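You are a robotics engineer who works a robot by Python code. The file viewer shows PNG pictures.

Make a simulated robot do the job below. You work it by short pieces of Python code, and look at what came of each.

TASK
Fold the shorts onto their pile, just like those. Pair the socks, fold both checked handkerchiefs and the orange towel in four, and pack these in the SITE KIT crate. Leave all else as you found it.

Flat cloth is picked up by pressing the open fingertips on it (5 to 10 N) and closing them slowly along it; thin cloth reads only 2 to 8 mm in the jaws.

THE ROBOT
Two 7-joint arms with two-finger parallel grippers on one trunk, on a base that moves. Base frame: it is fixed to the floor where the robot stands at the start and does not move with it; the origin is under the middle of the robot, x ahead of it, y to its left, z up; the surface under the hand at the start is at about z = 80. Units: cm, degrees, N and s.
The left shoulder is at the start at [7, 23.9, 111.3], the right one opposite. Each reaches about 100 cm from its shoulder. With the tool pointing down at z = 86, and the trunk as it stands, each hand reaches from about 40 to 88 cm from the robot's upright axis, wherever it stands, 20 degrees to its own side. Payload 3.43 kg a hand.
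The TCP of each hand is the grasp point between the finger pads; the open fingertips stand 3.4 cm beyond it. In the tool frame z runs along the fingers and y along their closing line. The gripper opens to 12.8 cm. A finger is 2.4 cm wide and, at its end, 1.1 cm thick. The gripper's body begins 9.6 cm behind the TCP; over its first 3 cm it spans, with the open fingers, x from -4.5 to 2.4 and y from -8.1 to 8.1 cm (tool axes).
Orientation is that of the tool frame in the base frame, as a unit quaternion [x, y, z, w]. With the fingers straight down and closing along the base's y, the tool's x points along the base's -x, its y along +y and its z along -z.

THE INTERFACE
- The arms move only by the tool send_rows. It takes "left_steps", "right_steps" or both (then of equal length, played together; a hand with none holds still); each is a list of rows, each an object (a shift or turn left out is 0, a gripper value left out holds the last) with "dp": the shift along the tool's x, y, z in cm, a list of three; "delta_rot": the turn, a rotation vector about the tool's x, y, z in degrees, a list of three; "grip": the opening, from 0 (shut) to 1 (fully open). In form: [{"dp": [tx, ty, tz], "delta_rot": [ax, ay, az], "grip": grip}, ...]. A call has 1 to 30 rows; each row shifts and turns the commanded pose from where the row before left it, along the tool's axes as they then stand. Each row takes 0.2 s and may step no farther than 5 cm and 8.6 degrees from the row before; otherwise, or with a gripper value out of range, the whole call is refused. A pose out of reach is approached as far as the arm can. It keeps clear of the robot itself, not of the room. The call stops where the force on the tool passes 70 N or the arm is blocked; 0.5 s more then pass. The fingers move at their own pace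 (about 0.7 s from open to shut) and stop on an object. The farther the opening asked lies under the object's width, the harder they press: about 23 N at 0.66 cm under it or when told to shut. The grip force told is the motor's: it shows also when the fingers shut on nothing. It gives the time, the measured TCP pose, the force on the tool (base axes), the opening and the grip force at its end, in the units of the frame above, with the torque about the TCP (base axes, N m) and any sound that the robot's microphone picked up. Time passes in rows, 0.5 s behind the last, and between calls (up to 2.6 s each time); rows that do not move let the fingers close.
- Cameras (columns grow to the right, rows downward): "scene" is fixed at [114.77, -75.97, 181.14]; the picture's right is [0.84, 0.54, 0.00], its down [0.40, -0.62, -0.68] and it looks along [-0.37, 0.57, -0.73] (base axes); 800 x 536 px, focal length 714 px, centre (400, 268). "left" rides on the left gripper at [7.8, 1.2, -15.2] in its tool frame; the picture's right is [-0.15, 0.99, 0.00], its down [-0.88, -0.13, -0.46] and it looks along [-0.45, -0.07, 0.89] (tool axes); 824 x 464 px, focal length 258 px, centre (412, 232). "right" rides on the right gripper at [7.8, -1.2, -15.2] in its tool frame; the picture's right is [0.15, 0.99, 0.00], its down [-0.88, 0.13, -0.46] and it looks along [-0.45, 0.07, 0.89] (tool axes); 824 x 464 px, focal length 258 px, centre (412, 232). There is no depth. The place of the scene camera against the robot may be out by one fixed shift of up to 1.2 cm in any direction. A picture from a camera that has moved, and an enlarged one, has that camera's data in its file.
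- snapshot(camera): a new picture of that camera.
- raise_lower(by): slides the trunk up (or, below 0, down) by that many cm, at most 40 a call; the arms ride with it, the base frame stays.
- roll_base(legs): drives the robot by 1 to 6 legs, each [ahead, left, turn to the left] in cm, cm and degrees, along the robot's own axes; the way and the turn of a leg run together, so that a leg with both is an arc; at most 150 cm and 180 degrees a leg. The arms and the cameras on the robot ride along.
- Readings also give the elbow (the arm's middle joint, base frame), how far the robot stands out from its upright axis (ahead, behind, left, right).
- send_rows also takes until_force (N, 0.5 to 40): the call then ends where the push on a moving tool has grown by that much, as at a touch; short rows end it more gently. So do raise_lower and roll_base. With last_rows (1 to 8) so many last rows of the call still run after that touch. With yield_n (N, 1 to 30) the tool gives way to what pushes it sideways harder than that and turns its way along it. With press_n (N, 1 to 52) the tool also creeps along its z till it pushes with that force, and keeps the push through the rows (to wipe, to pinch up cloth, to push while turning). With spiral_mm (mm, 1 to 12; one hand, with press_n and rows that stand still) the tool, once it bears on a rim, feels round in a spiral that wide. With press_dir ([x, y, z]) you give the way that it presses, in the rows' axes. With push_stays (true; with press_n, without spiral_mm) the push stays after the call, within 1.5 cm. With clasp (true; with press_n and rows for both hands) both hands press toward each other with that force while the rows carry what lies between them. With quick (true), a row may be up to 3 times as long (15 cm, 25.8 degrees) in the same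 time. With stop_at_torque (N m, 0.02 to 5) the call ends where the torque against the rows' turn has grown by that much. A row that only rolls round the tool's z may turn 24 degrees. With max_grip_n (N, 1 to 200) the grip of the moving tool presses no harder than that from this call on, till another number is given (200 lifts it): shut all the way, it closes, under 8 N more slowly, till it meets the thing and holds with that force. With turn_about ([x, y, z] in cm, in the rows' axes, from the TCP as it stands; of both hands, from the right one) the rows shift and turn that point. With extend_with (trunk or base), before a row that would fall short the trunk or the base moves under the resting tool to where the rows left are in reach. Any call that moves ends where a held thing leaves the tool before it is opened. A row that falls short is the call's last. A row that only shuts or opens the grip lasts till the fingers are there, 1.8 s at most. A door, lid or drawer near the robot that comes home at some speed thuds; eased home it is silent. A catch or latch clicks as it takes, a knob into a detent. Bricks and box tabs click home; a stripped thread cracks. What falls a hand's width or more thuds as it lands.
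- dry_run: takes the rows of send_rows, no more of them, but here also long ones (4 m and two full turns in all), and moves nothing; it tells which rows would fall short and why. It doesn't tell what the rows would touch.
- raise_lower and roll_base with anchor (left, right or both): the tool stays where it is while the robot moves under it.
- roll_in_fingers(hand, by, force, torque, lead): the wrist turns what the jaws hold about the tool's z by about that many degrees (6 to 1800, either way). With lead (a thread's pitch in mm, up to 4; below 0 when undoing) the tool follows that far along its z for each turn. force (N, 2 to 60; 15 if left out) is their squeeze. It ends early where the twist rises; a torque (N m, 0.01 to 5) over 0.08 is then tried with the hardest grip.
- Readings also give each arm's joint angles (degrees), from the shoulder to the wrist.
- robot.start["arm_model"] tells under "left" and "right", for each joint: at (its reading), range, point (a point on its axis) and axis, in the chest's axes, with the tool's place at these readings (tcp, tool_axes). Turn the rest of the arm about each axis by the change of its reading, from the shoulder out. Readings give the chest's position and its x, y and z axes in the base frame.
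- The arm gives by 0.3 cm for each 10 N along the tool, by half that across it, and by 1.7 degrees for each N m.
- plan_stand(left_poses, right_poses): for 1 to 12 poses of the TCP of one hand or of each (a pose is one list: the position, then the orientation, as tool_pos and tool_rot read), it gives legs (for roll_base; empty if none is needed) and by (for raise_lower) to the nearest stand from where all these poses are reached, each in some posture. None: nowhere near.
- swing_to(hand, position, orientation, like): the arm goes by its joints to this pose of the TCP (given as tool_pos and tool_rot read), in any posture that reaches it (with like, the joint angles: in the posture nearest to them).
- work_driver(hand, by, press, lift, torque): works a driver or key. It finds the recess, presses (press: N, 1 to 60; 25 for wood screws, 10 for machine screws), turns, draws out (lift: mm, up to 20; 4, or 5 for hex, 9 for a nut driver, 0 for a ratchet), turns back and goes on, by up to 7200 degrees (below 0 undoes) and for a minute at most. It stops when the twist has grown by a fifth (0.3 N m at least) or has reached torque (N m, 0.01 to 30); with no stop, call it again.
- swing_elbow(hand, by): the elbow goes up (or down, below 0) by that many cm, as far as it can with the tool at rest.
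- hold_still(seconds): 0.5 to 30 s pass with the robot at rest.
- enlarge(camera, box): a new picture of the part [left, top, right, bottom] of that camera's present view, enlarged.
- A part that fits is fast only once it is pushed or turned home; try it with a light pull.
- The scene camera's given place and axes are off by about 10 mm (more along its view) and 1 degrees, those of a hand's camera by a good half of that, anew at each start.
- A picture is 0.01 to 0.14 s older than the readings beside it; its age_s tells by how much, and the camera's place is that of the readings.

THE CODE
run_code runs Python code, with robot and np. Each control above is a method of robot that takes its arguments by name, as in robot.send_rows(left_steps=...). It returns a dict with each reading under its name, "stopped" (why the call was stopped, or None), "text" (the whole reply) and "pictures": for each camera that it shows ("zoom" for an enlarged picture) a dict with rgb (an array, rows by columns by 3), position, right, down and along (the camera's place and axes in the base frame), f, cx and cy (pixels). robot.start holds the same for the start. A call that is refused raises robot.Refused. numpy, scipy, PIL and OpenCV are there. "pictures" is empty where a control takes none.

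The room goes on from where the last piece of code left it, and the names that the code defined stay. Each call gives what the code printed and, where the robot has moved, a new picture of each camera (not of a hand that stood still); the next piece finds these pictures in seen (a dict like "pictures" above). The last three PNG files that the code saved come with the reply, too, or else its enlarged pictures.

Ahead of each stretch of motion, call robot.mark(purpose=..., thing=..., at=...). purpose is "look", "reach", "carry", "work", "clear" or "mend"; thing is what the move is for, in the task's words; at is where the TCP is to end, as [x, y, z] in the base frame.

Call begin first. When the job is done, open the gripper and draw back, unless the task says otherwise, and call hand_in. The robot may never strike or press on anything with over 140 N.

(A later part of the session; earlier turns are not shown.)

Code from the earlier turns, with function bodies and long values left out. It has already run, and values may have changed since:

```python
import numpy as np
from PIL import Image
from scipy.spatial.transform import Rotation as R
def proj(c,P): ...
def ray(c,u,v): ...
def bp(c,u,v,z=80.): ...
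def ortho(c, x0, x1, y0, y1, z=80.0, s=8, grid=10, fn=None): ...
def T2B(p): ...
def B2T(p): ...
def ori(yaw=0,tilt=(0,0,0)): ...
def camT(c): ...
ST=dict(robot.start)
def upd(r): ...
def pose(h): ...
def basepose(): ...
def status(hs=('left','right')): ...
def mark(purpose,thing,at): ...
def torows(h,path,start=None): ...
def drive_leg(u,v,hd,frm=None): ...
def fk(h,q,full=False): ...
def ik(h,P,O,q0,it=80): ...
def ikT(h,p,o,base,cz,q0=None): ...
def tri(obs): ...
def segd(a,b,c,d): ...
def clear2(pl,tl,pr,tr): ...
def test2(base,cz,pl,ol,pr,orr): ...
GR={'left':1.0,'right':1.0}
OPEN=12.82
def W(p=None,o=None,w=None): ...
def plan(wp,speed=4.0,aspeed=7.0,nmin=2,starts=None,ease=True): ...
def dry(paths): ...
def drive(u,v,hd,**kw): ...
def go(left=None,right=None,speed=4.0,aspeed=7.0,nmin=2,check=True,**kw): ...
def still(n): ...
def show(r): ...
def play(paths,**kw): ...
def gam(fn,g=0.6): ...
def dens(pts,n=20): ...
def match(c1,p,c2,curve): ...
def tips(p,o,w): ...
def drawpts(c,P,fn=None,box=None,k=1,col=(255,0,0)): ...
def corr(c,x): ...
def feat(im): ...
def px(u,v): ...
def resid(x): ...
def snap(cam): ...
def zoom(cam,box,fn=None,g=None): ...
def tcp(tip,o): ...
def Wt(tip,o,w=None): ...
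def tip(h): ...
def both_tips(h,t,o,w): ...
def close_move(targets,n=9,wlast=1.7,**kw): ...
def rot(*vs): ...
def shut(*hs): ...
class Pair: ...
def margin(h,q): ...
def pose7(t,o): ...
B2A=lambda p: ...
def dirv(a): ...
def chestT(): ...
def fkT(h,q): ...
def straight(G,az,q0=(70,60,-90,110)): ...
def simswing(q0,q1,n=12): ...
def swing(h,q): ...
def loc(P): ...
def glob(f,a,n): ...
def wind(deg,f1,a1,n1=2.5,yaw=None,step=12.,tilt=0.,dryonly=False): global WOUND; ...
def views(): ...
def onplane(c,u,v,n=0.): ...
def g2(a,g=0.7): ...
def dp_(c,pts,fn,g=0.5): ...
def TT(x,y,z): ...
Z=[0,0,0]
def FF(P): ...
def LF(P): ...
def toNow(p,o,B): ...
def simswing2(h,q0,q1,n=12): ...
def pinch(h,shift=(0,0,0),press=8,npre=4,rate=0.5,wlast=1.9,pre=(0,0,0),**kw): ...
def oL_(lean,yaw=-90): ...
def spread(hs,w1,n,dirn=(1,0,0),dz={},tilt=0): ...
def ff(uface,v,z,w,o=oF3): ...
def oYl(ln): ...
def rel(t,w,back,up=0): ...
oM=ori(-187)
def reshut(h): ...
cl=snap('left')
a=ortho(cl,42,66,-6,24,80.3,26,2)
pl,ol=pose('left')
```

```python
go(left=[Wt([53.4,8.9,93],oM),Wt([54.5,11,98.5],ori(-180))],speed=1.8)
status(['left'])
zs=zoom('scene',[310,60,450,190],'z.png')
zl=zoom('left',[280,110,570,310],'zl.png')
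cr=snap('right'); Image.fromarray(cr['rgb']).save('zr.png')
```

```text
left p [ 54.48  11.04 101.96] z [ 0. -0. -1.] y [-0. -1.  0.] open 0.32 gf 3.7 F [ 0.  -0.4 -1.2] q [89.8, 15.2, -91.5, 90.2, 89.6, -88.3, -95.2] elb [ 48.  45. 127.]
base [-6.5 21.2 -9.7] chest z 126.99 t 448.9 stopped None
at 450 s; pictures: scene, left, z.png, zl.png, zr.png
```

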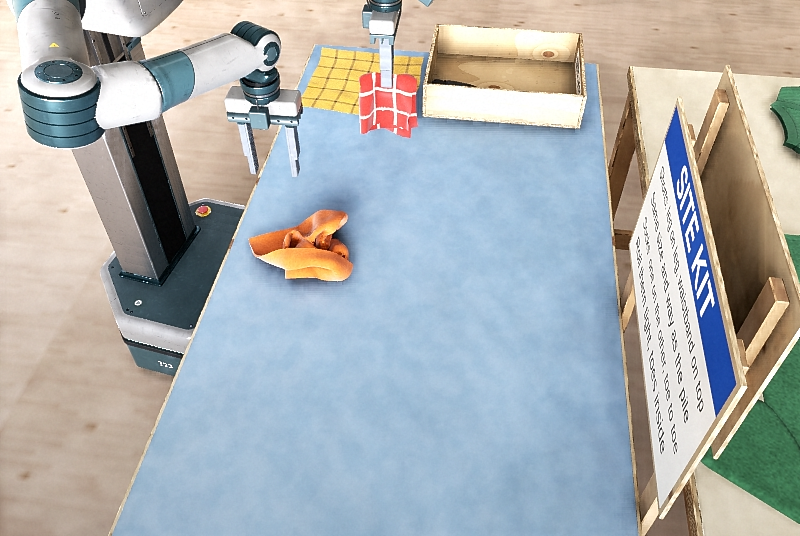

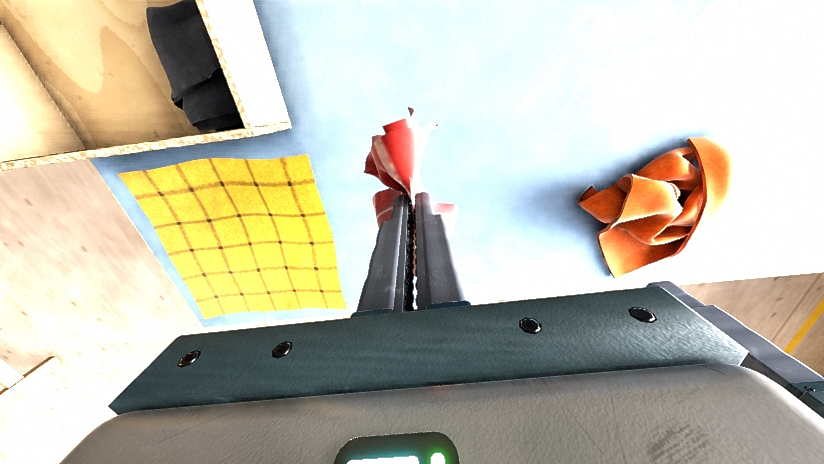

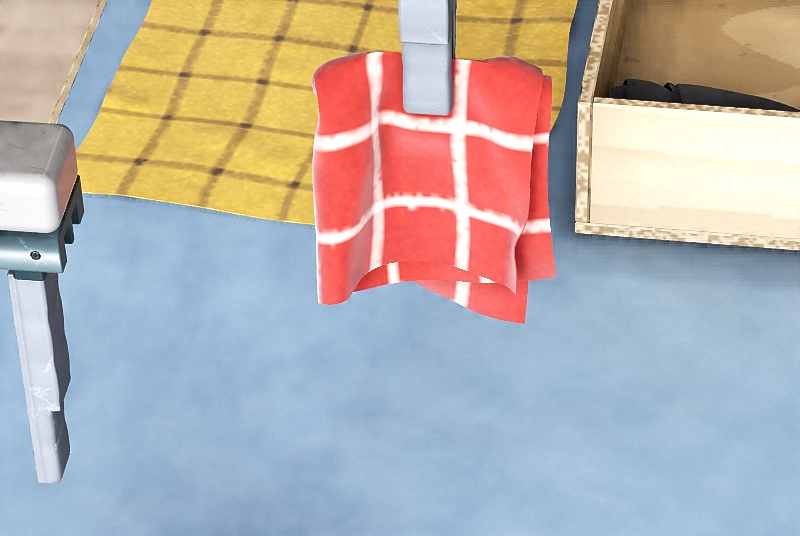

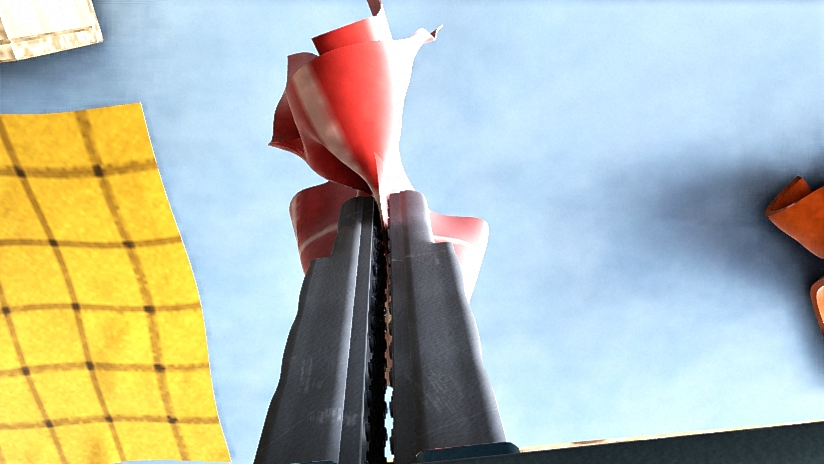

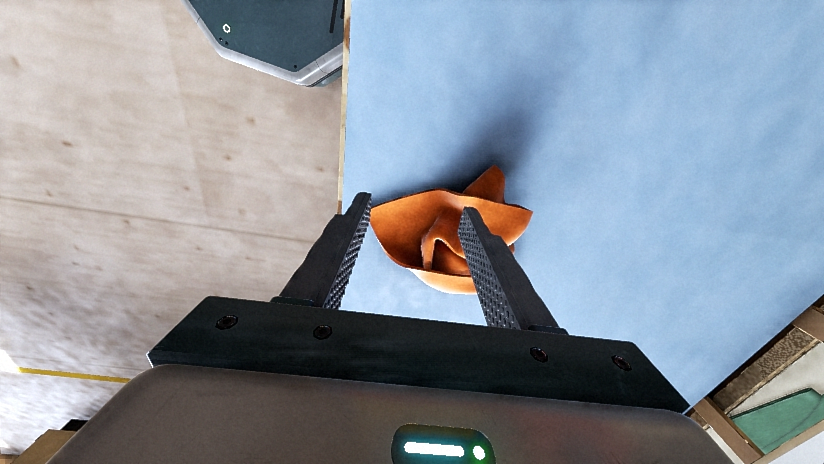

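```python
mark('carry','red checked handkerchief',[66.8,45.6,85.4])
oK=ori(-90)
go(left=[Wt([60,19,104],ori(-160)),Wt([76,39,104.5],ori(-105)),Wt([82.5,45.6,101],oK),Wt([83.3,45.6,96],oK)],speed=3.0)
status(['left'])
zs=zoom('scene',[440,0,600,110],'z.png')
zl=zoom('left',[200,20,640,330],'zl.png')
```

```text
DRY: left hand would fall short: row 17, 18 (row 17: the arm is stretched; short by 1.8 cm and 3.0 degrees; no clear posture reaches the last pose from here; it does with the base 10.0 cm ahead and 0.0 to the left; it does with the tool turned by [28.0, -10.0, 0.0] degrees about the base axes; with extend_with the robot looks for a place from which the rows are in reach)
Traceback (most recent call last):
  File "code146", line 3, in <module>
    go(left=[Wt([60,19,104],ori(-160)),Wt([76,39,104.5],ori(-105)),Wt([82.5,45.6,101],oK),Wt([83.3,45.6,96],oK)],speed=3.0)
    ~~^^^^^^^^^^^^^^^^^^^^^^^^^^^^^^^^^^^^^^^^^^^^^^^^^^^^^^^^^^^^^^^^^^^^^^^^^^^^^^^^^^^^^^^^^^^^^^^^^^^^^^^^^^^^^^^^^^^^^
  File "code9", line 8, in go
    if 'every row is in reach' not in tx or 'short' in tx: print('DRY:',tx); raise RuntimeError('dry run')
                                                                             ^^^^^^^^^^^^^^^^^^^^^^^^^^^^^
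RuntimeError: dry run
at 450 s; pictures: scene
```

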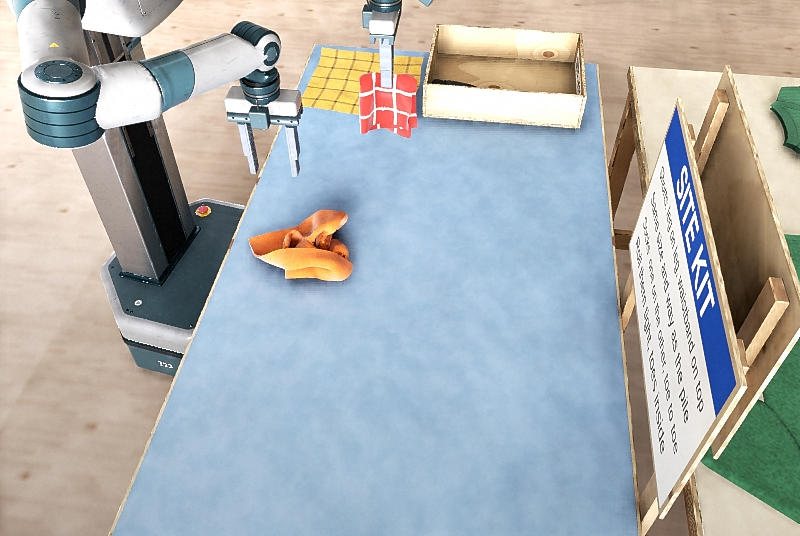

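```python
oK=oL_(-12)
go(left=[Wt([60,19,104],ori(-160)),Wt([76,39,104.5],ori(-105,(0,-8,0))),Wt([82.5,45.6,101],oK),Wt([83.3,45.6,96],oK)],speed=3.0)
status(['left'])
zs=zoom('scene',[440,0,600,110],'z.png')
zl=zoom('left',[200,20,640,330],'zl.png')
```

```text
left p [82.55 45.69 99.16] z [ 0.21 -0.   -0.98] y [ 0.98 -0.    0.21] open 0.32 gf 3.2 F [-0.3 -1.6 -0.8] q [86.5, 32.8, -90.2, 48.9, 83.6, -75.3, -63.4] elb [ 45.  58. 125.]
base [-6.5 21.2 -9.7] chest z 126.95 t 454.7 stopped None
at 455 s; pictures: scene, left, z.png, zl.png
```

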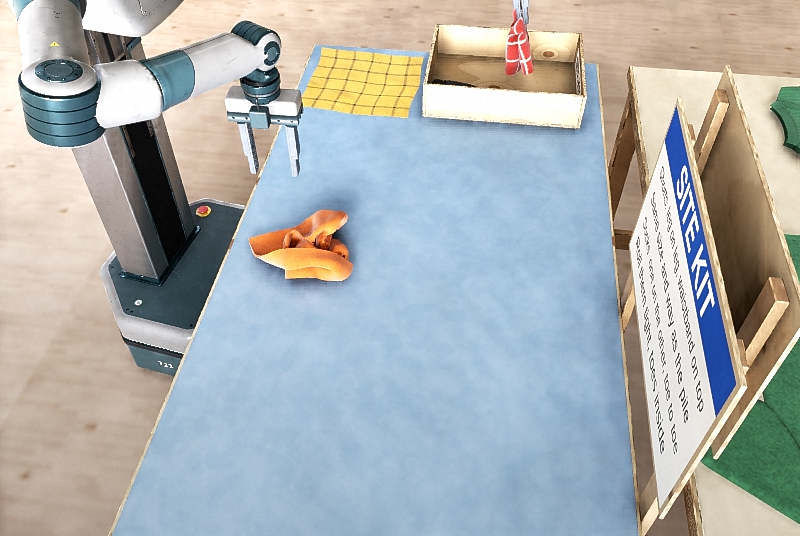

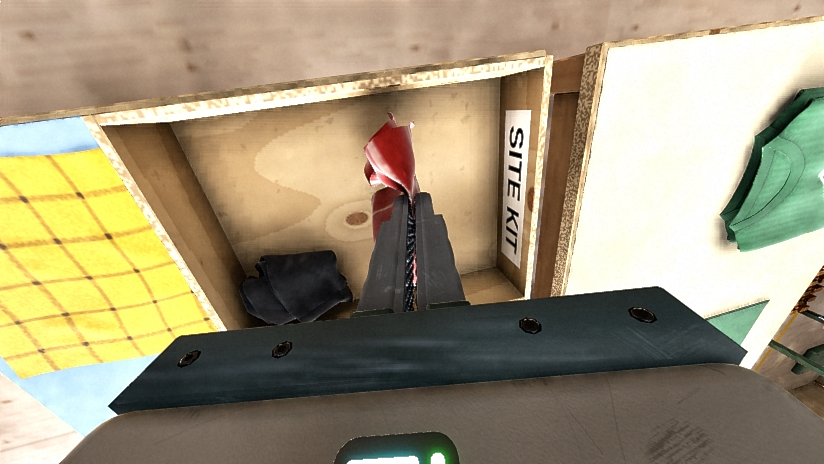

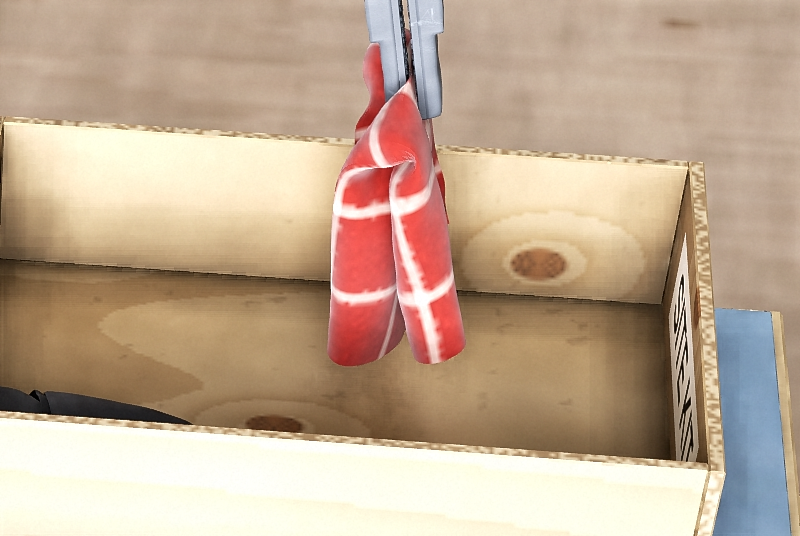

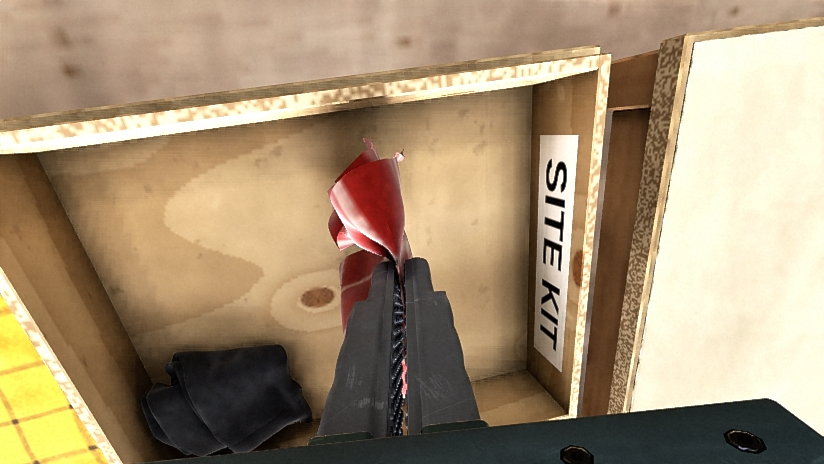

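```python
go(left=[Wt([83,45.6,93.8],oK),Wt([80.3,45.6,91.7],oK),Wt([76.5,45.6,89.7],oK),Wt([72,45.6,86.3],oK),Wt([68.6,45.6,83.6],oK),Wt([67.1,45.6,82.3],oK)],speed=1.5)
status(['left'])
zs=zoom('scene',[420,10,580,120],'z.png')
zl=zoom('left',[280,60,720,350],'zl.png',0.7)
```

```text
left p [66.31 45.43 85.72] z [ 0.2  -0.01 -0.98] y [0.98 0.01 0.2 ] open 0.32 gf 3.2 F [-0.9 -1.2 -1.1] q [76.6, 49.6, -97.0, 90.0, 70.8, -65.5, -34.0] elb [ 39.  69. 120.]
base [-6.5 21.2 -9.7] chest z 126.83 t 458.4 stopped None
at 458 s; pictures: scene, left, z.png, zl.png
```

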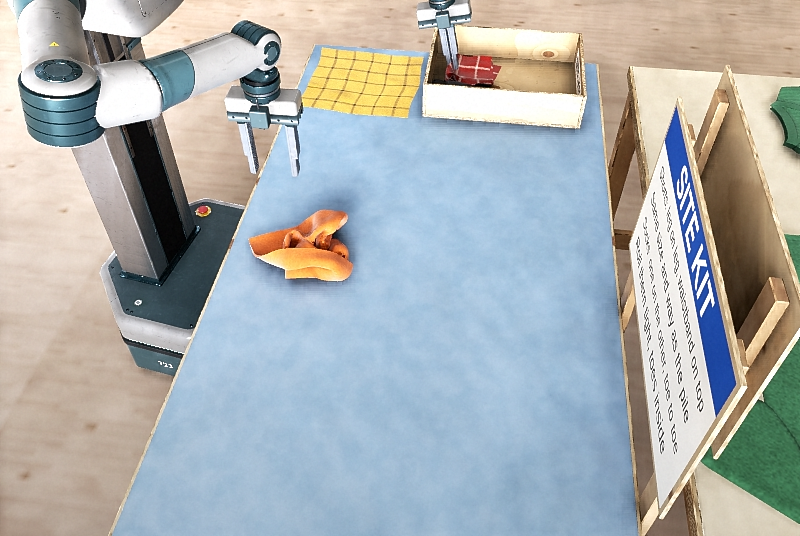

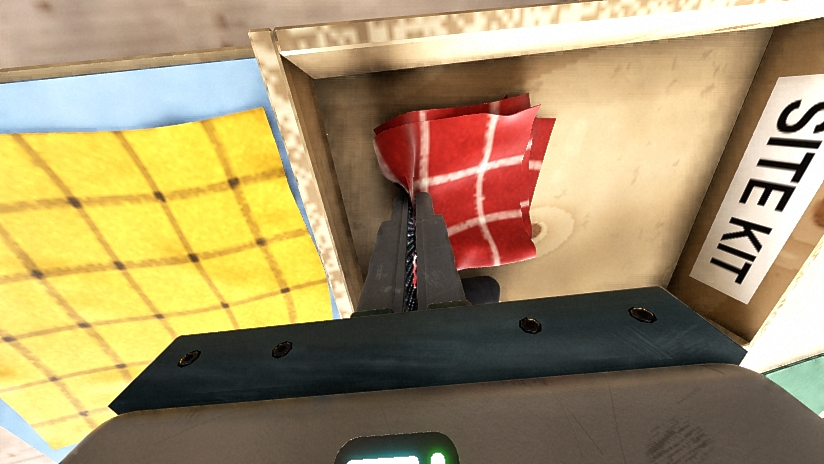

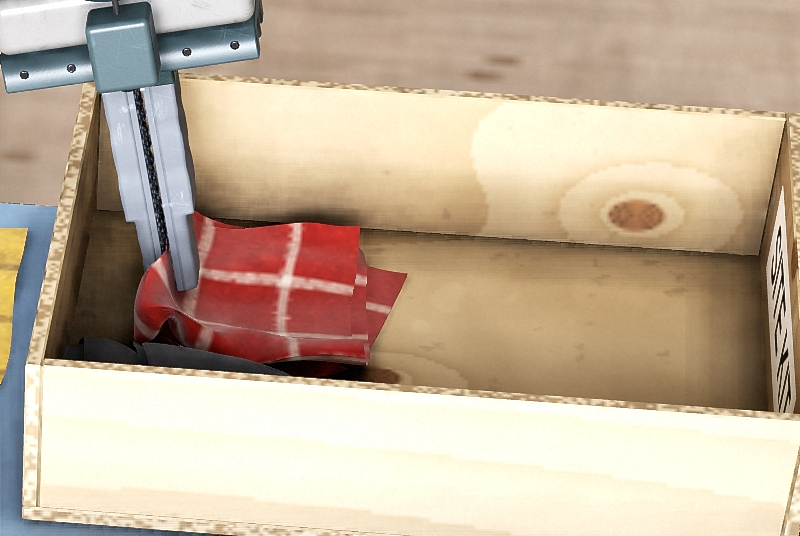

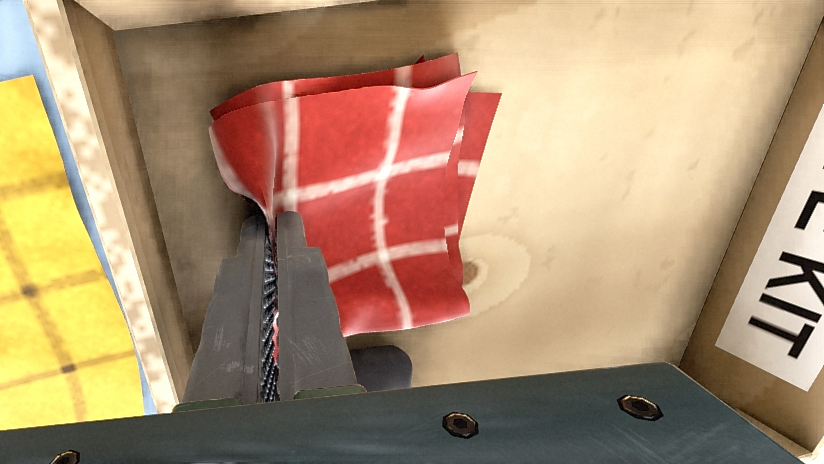

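```python
mark('clear','red checked handkerchief',[67,45.6,96])
go(left=[Wt([67.5,45.6,82.4],oK,1.6),Wt([67.6,45.6,83.2],oK,2.0),Wt([67.6,45.6,87],oL_(-8),2.0),Wt([67,45.6,92.5],oL_(0),3.0)],speed=1.1)
status(['left'])
zs=zoom('scene',[420,30,530,104],'z.png')
zl=zoom('left',[300,100,600,330],'zl.png',0.7)
```

```text
left p [66.98 45.54 95.91] z [-0.  0. -1.] y [ 1. -0. -0.] open 3.02 gf 0.0 F [-1.  -2.7 -2.1] q [85.4, 46.8, -93.9, 82.2, 87.6, -82.5, -44.7] elb [ 41.  67. 124.]
base [-6.5 21.2 -9.7] chest z 127.05 t 461.0 stopped None
at 461 s; pictures: scene, left, z.png, zl.png
```

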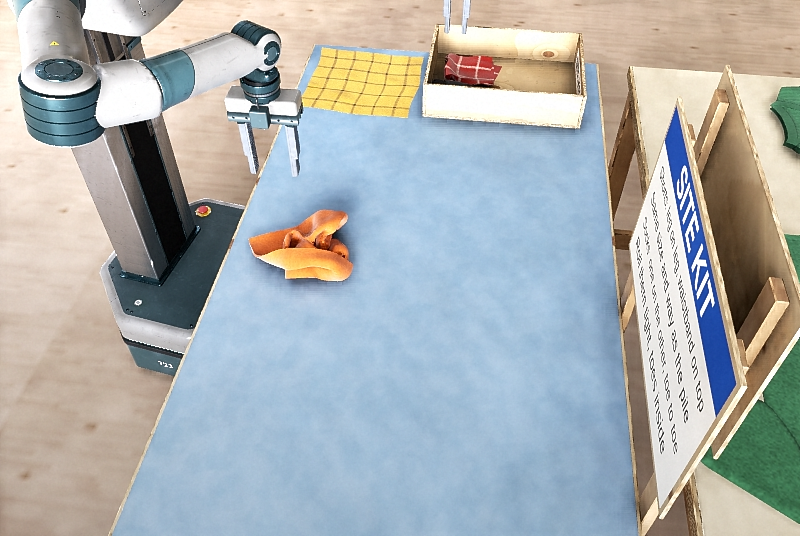

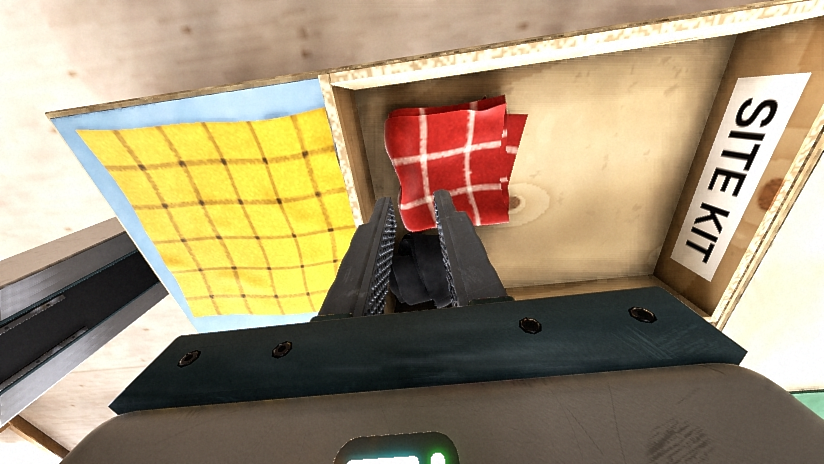

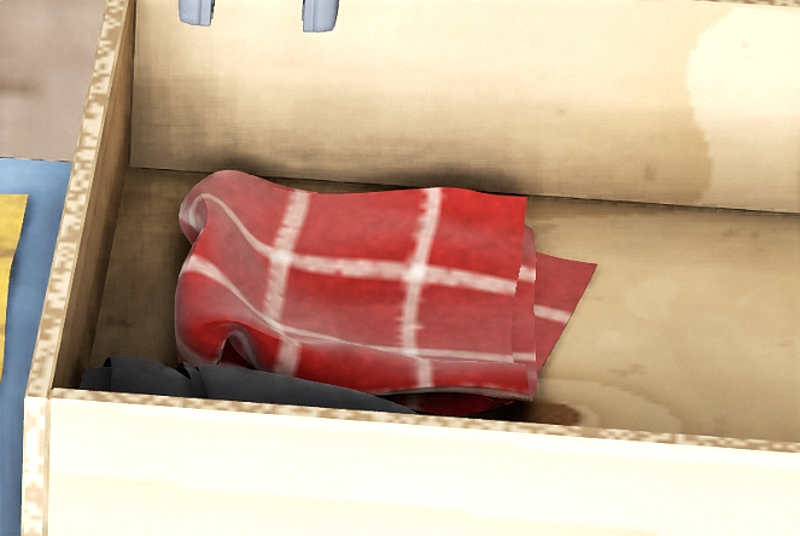

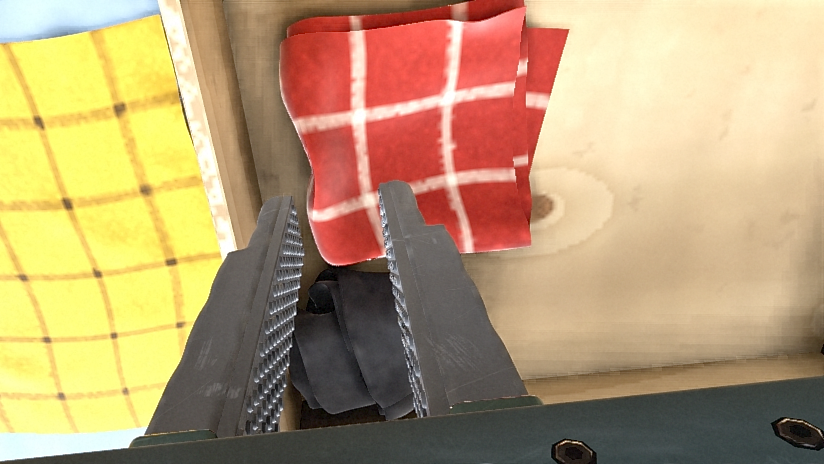

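```python
cl=snap('left'); cs=snap('scene')
for nm,obs in [('x1',[(zs,283,258),(zl,360,118)]),('x2',[(zs,418,272),(zl,449,98)]),('x3',[(zs,290,330),(zl,367,199)]),('x4',[(zs,410,352),(zl,450,180)]),('top corner',[(zs,526,197),(zl,525,7)]),('low corner',[(zs,597,264),(zl,569,29)]),('f1 corner',[(zs,535,385),(zl,531,245)]),('fold',[(zs,205,205),(zl,303,125)])]:
    print(nm,tri(obs))
a=ortho(cl,58,86,24,58,82.5,16,2); b=ortho(cl,24,62,22,60,80.25,14,2); c=ortho(cs,24,62,22,60,80.25,14,2)
Image.fromarray(a).save('o1.png'); Image.fromarray(np.hstack([b,c])).save('o.png')
```

```text
x1 (array([68.22, 47.21, 82.42]), [0.12, 0.12])
x2 (array([73.08, 47.5 , 82.03]), [0.1, 0.1])
x3 (array([68.42, 42.6 , 82.36]), [0.23, 0.23])
x4 (array([73.02, 42.82, 81.66]), [0.08, 0.08])
top corner (array([76.72, 51.38, 83.02]), [0.08, 0.08])
low corner (array([79.5 , 49.93, 81.34]), [0.1, 0.1])
f1 corner (array([77.34, 38.74, 83.2 ]), [0.01, 0.01])
fold (array([65.29, 47.61, 84.1 ]), [0.11, 0.11])
at 461 s; pictures: o1.png, o.png
```

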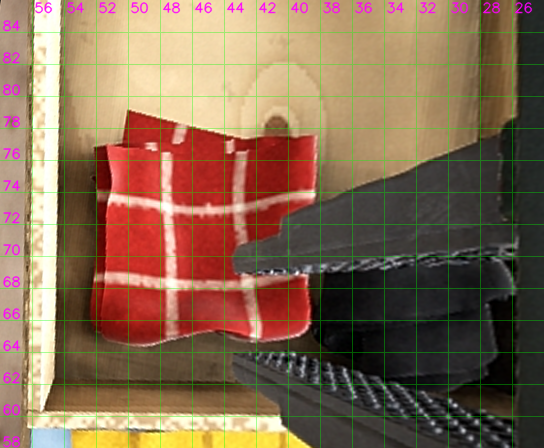

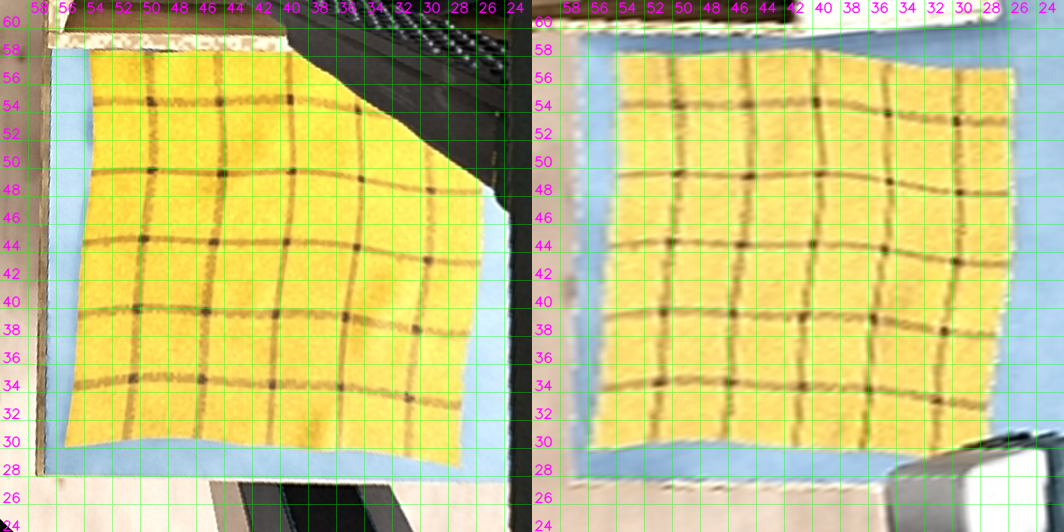

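```python
oYw=ori(-93.3)
tL=np.array([44.4,51.0,80.2]); tR=np.array([43.2,30.2,80.2])
mark('reach','yellow checked handkerchief',tcp(tL,oYw))
go(left=[Wt([56,48.5,94],oYw,6),Wt([45.5,51,86],oYw,7.5),Wt(tL+[0,0,0.9],oYw,7.5)],
   right=[Wt([40,15,93],oYw,7.5),Wt([43,29.5,86],oYw,7.5),Wt(tR+[0,0,0.9],oYw,7.5)],speed=3.5)
status()
def meanF(h): return np.array(ST[h+'_wrist_force'])
F0={h:meanF(h) for h in GR}
cl=snap('left'); cr=snap('right')
a=ortho(cl,26,62,22,60,80.25,14,2); b=ortho(cr,26,62,22,60,80.25,14,2)
Image.fromarray(np.hstack([a,b])).save('o.png')
```

```text
left p [44.4  51.02 84.39] z [ 0.  0. -1.] y [ 1.   -0.06  0.  ] open 7.49 gf 0.1 F [-1.3 -2.1 -1.5] q [73.3, 67.8, -102.3, 121.1, 69.0, -70.0, -25.7] elb [ 29.  79. 121.]
right p [43.35 30.13 84.4 ] z [ 0.  0. -1.] y [ 1.   -0.06  0.  ] open 7.6 gf 0.0 F [-0.9 -0.   0.5] q [76.7, -6.6, -104.2, 87.5, -103.2, 77.0, 1.1] elb [ 38.  -3. 116.]
base [-6.5 21.2 -9.7] chest z 126.95 t 465.5 stopped None
at 466 s; pictures: scene, right, left, o.png
```

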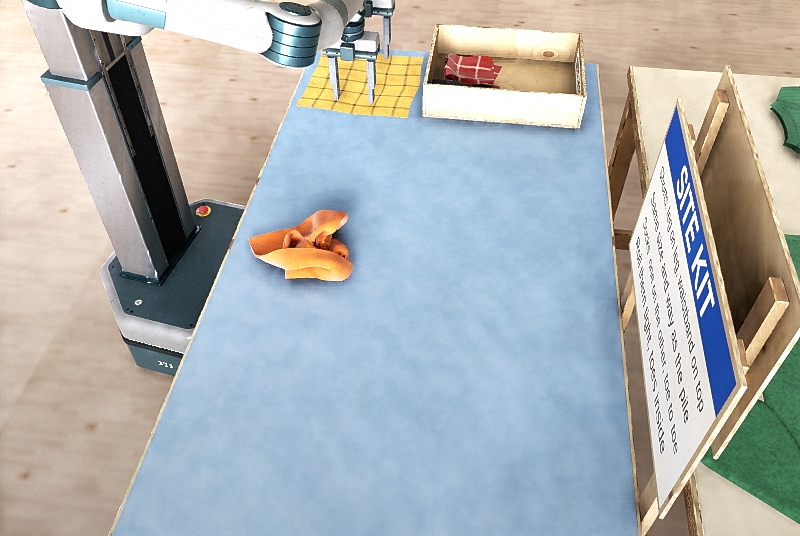

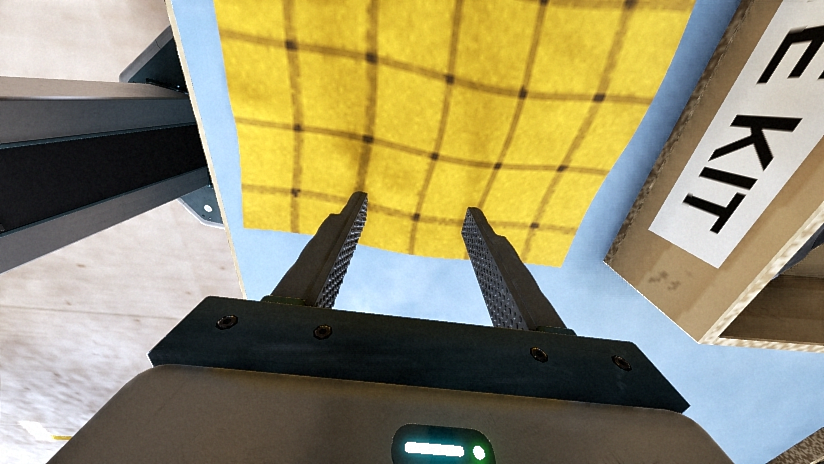

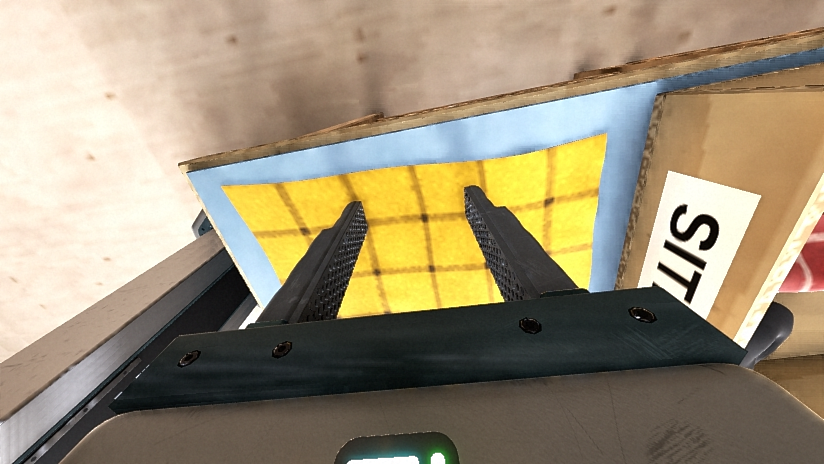

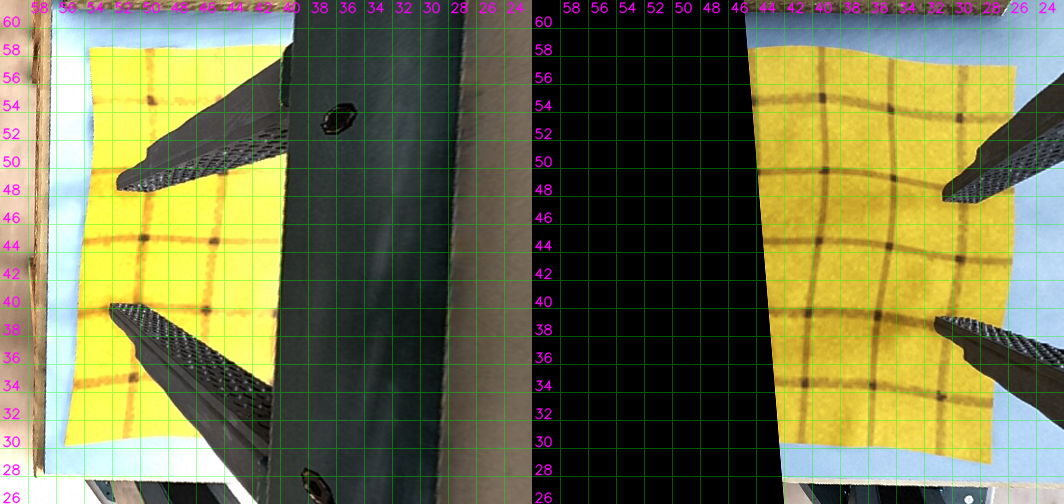

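```python
def press2(tg,F0,want=8.5):
    "tg: {hand:(tip,ori)}; lower by position, then trim each hand to the wanted push"
    go(**{h:[Wt(t,o)] for h,(t,o) in tg.items()},speed=0.5)
    for it in range(2):
        f={h:meanF(h)[2]-F0[h][2] for h in tg}; print('push',{h:round(v,1) for h,v in f.items()},{h:tip(h)[2].round(2) for h in tg})
        if all(abs(v-want)<2.0 for v in f.values()): break
        upd(robot.send_rows(**{h+'_steps':[{'dp':[0,0,float(np.clip((want-f[h])*0.033,-0.3,0.3))]},{'dp':Z}] for h in tg}))
def closeslow(hs,rate=0.5,wlast=1.4):
    n=max(int(round((GR[h]*OPEN-wlast)/rate)) for h in hs)
    args={h+'_steps':[{'dp':Z,'grip':float(w/OPEN)} for w in np.linspace(GR[h]*OPEN,wlast,n+1)[1:]]+[{'dp':Z,'grip':0.}]*2 for h in hs}
    r=upd(robot.send_rows(**args)); show(r)
    for h in hs: GR[h]=0.
    if r['stopped']: print('STOPPED',r['stopped']); shut(*hs)
press2({'left':([44.65,51.0,79.98],oYw),'right':([43.4,30.2,79.9],oYw)},F0)
status()
print({h:np.round(ST[h+'_moment'],2) for h in GR})
closeslow(['left','right'])
status()
cl=snap('left'); cr=snap('right')
a=ortho(cl,26,62,22,60,80.25,14,2); b=ortho(cr,26,62,22,60,80.25,14,2)
Image.fromarray(np.hstack([a,b])).save('o.png')
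```

```text
push {'left': np.float64(4.1), 'right': np.float64(4.8)} {'left': np.float64(80.13), 'right': np.float64(80.06)}
push {'left': np.float64(5.5), 'right': np.float64(6.3)} {'left': np.float64(80.12), 'right': np.float64(80.06)}
left p [44.68 51.01 83.52] z [-0.  0. -1.] y [ 1.   -0.06 -0.  ] open 7.49 gf 0.0 F [-2.4 -1.   7.1] q [72.5, 67.0, -102.4, 119.6, 68.6, -69.3, -26.0] elb [ 29.  78. 120.]
right p [43.43 30.21 83.46] z [-0. -0. -1.] y [ 1.   -0.05 -0.  ] open 7.49 gf 0.1 F [0.  0.5 6.7] q [75.9, -6.9, -104.8, 86.1, -103.6, 76.4, -0.2] elb [ 38.  -2. 116.]
base [-6.5 21.2 -9.7] chest z 126.96 t 468.1 stopped None
{'left': array([0.67, 0.13, 0.01]), 'right': array([-0.06,  0.06, -0.01])}
left p [44.7  51.01 83.52] z [ 0. -0. -1.] y [ 1.   -0.06  0.  ] open 0.47 gf 3.1 F [-2.5 -3.7  6. ] q [72.4, 67.1, -102.3, 119.6, 68.6, -69.2, -26.2] elb [ 29.  78. 120.]
right p [43.38 30.23 83.46] z [ 0.  0. -1.] y [ 1.   -0.05  0.  ] open 0.4 gf 4.5 F [-0.1  1.3  6.8] q [75.9, -6.9, -104.8, 86.3, -103.8, 76.3, -0.1] elb [ 38.  -2. 116.]
base [-6.5 21.2 -9.7] chest z 126.95 t 477.5 stopped None
at 478 s; pictures: scene, right, left, o.png
```

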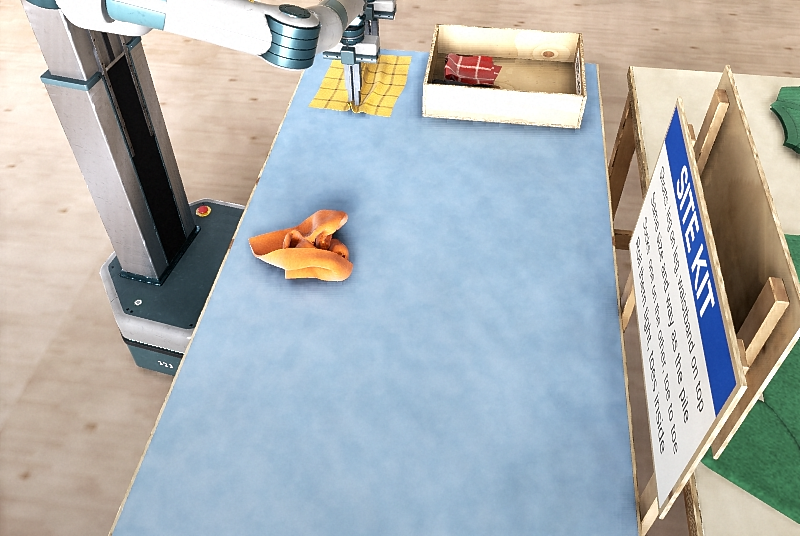

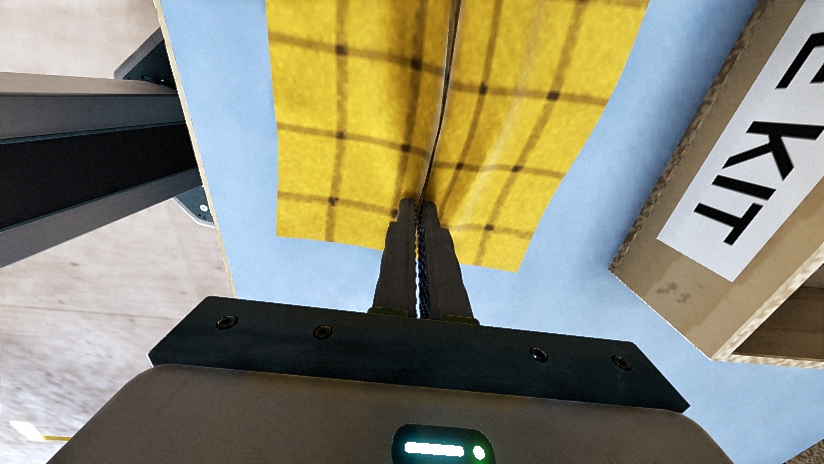

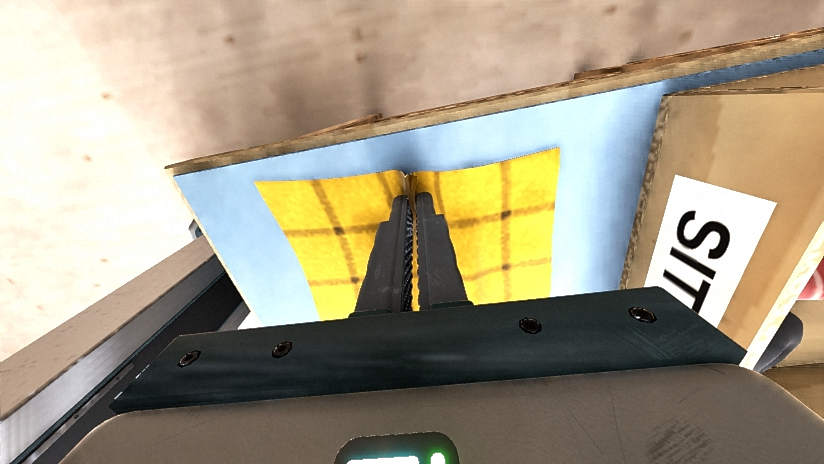

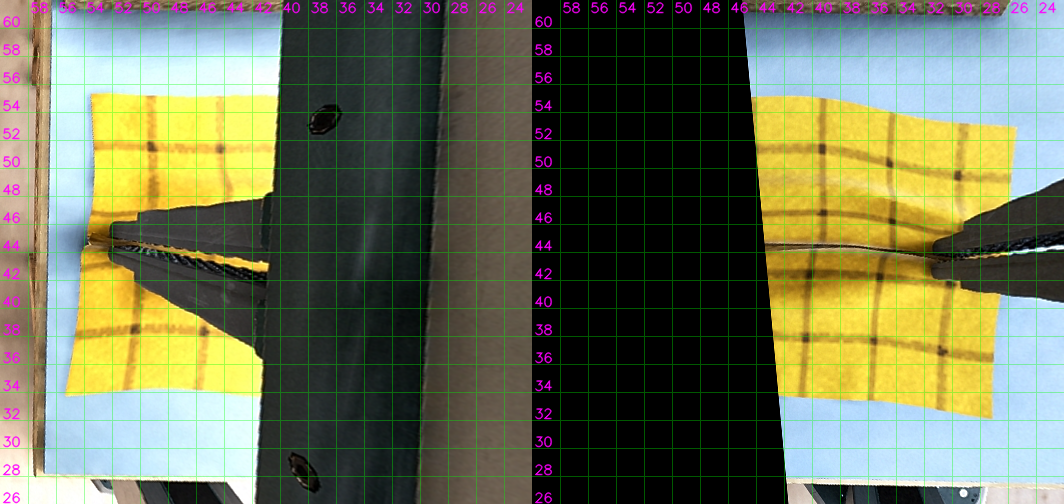

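```python
nW=np.array([np.cos(np.radians(-3.3)),np.sin(np.radians(-3.3)),0]); sW=np.array([-nW[1],nW[0],0])
def oWl(ln): return R.from_rotvec(sW*np.radians(ln))*oYw
tl,tr=tip('left'),tip('right'); tl[2]=tr[2]=80.2
arc=[(0,3,0),(0.8,8,0),(4,12,0),(8.5,12.4,-4),(8.3,11.2,-7),(6,9.8,-10),(2.5,7.3,-14),(-1.5,4,-18),(-4.2,1.3,-20)]
L=[Wt(tl+nW*d+[0,0,z],oWl(ln)) for d,z,ln in arc]; Rr=[Wt(tr+nW*d+[0,0,z],oWl(ln)) for d,z,ln in arc]
mark('work','yellow checked handkerchief',L[-1][0])
go(left=L,right=Rr,speed=1.6,aspeed=4)
status()
cl=snap('left'); cr=snap('right')
a=ortho(cl,26,62,22,60,80.35,14,2); b=ortho(cr,26,62,22,60,80.35,14,2)
Image.fromarray(np.hstack([a,b])).save('o.png')
zs=zoom('scene',[290,30,430,130],'z.png')
```

```text
left p [39.33 51.31 84.32] z [ 0.34 -0.02 -0.94] y [ 0.94 -0.05  0.34] open 0.25 gf 23.1 F [-0.1 -0.7 -1.2] q [64.4, 75.4, -105.7, 139.0, 32.1, -67.2, -4.4] elb [ 24.  82. 120.]
right p [38.09 30.52 84.32] z [ 0.34 -0.02 -0.94] y [ 0.94 -0.06  0.34] open 0.22 gf 23.0 F [-0.9 -0.1  0.3] q [78.4, -10.0, -113.2, 106.0, -125.8, 82.4, 28.8] elb [ 38.  -0. 117.]
base [-6.5 21.2 -9.7] chest z 126.83 t 482.9 stopped None
at 483 s; pictures: scene, right, left, o.png, z.png
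```

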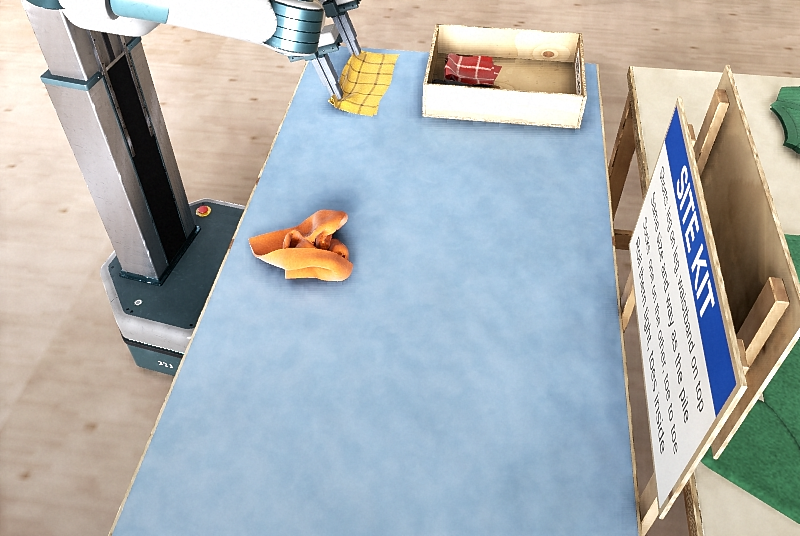

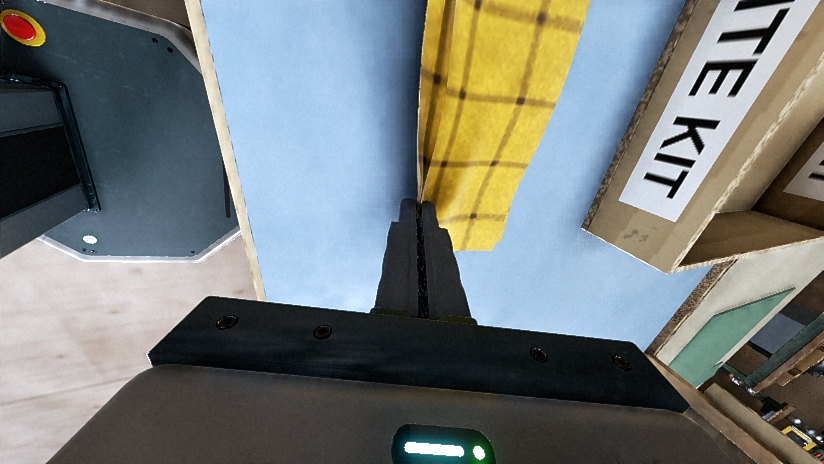

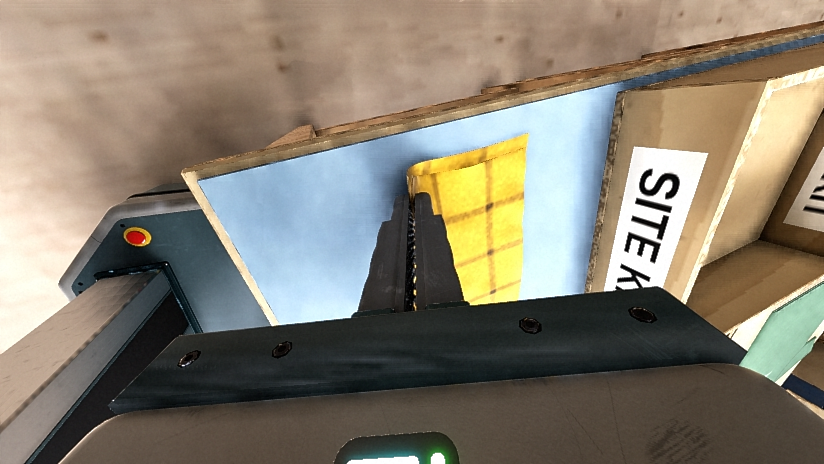

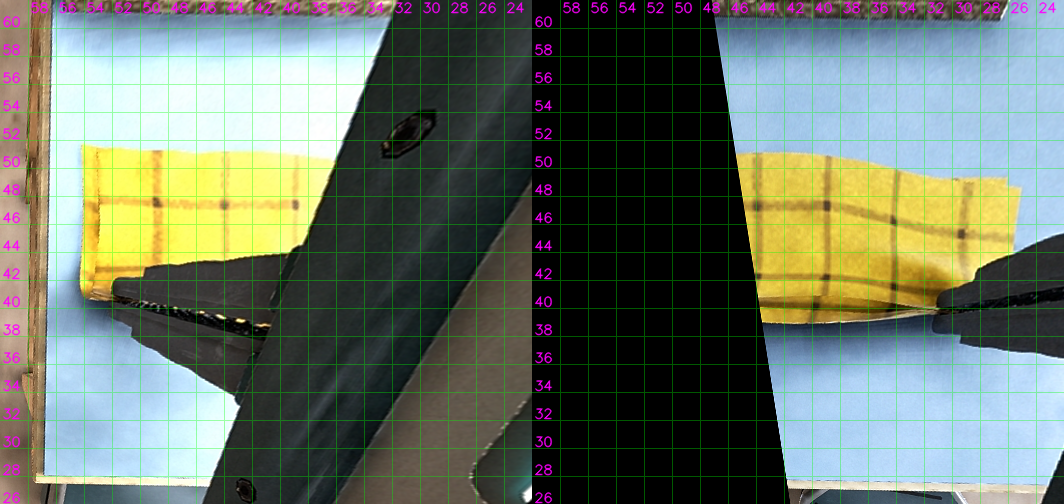

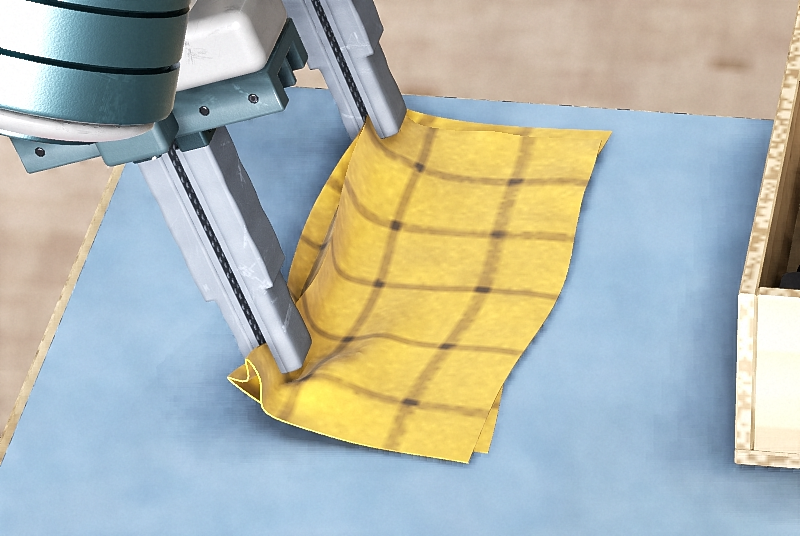

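```python
tl,tr=tip('left'),tip('right'); tl[2]=tr[2]=80.2
arc=[(-0.2,1.2,-19,1.5),(-1.0,1.5,-15,3.0),(-4.0,2.0,-8,4.0),(-5.5,4.0,-4,4.5),(-4,9,0,6)]
L=[Wt(tl+nW*d+[0,0,z],oWl(ln),w) for d,z,ln,w in arc]; Rr=[Wt(tr+nW*d+[0,0,z],oWl(ln),w) for d,z,ln,w in arc]
mark('clear','yellow checked handkerchief',L[-1][0])
go(left=L,right=Rr,speed=1.2,aspeed=4)
status()
cl=snap('left'); cr=snap('right')
a=ortho(cl,26,62,22,60,80.35,14,2); b=ortho(cr,26,62,22,60,80.35,14,2)
Image.fromarray(np.hstack([a,b])).save('o.png')
zs=zoom('scene',[290,30,430,130],'z.png')
```

```text
left p [36.45 51.51 92.64] z [ 0. -0. -1.] y [ 1.   -0.06  0.  ] open 5.83 gf 0.1 F [-1.5 -2.9 -1.5] q [77.2, 77.1, -97.5, 139.3, 72.5, -79.2, -19.8] elb [ 24.  82. 124.]
right p [35.14 30.67 92.63] z [ 0.  0. -1.] y [ 1.   -0.05  0.  ] open 5.83 gf 0.1 F [-0.7 -0.   0.1] q [82.4, -6.4, -99.7, 105.5, -100.2, 83.6, 16.5] elb [ 39.  -3. 121.]
base [-6.5 21.2 -9.7] chest z 126.83 t 485.8 stopped None
at 486 s; pictures: scene, right, left, o.png, z.png
```

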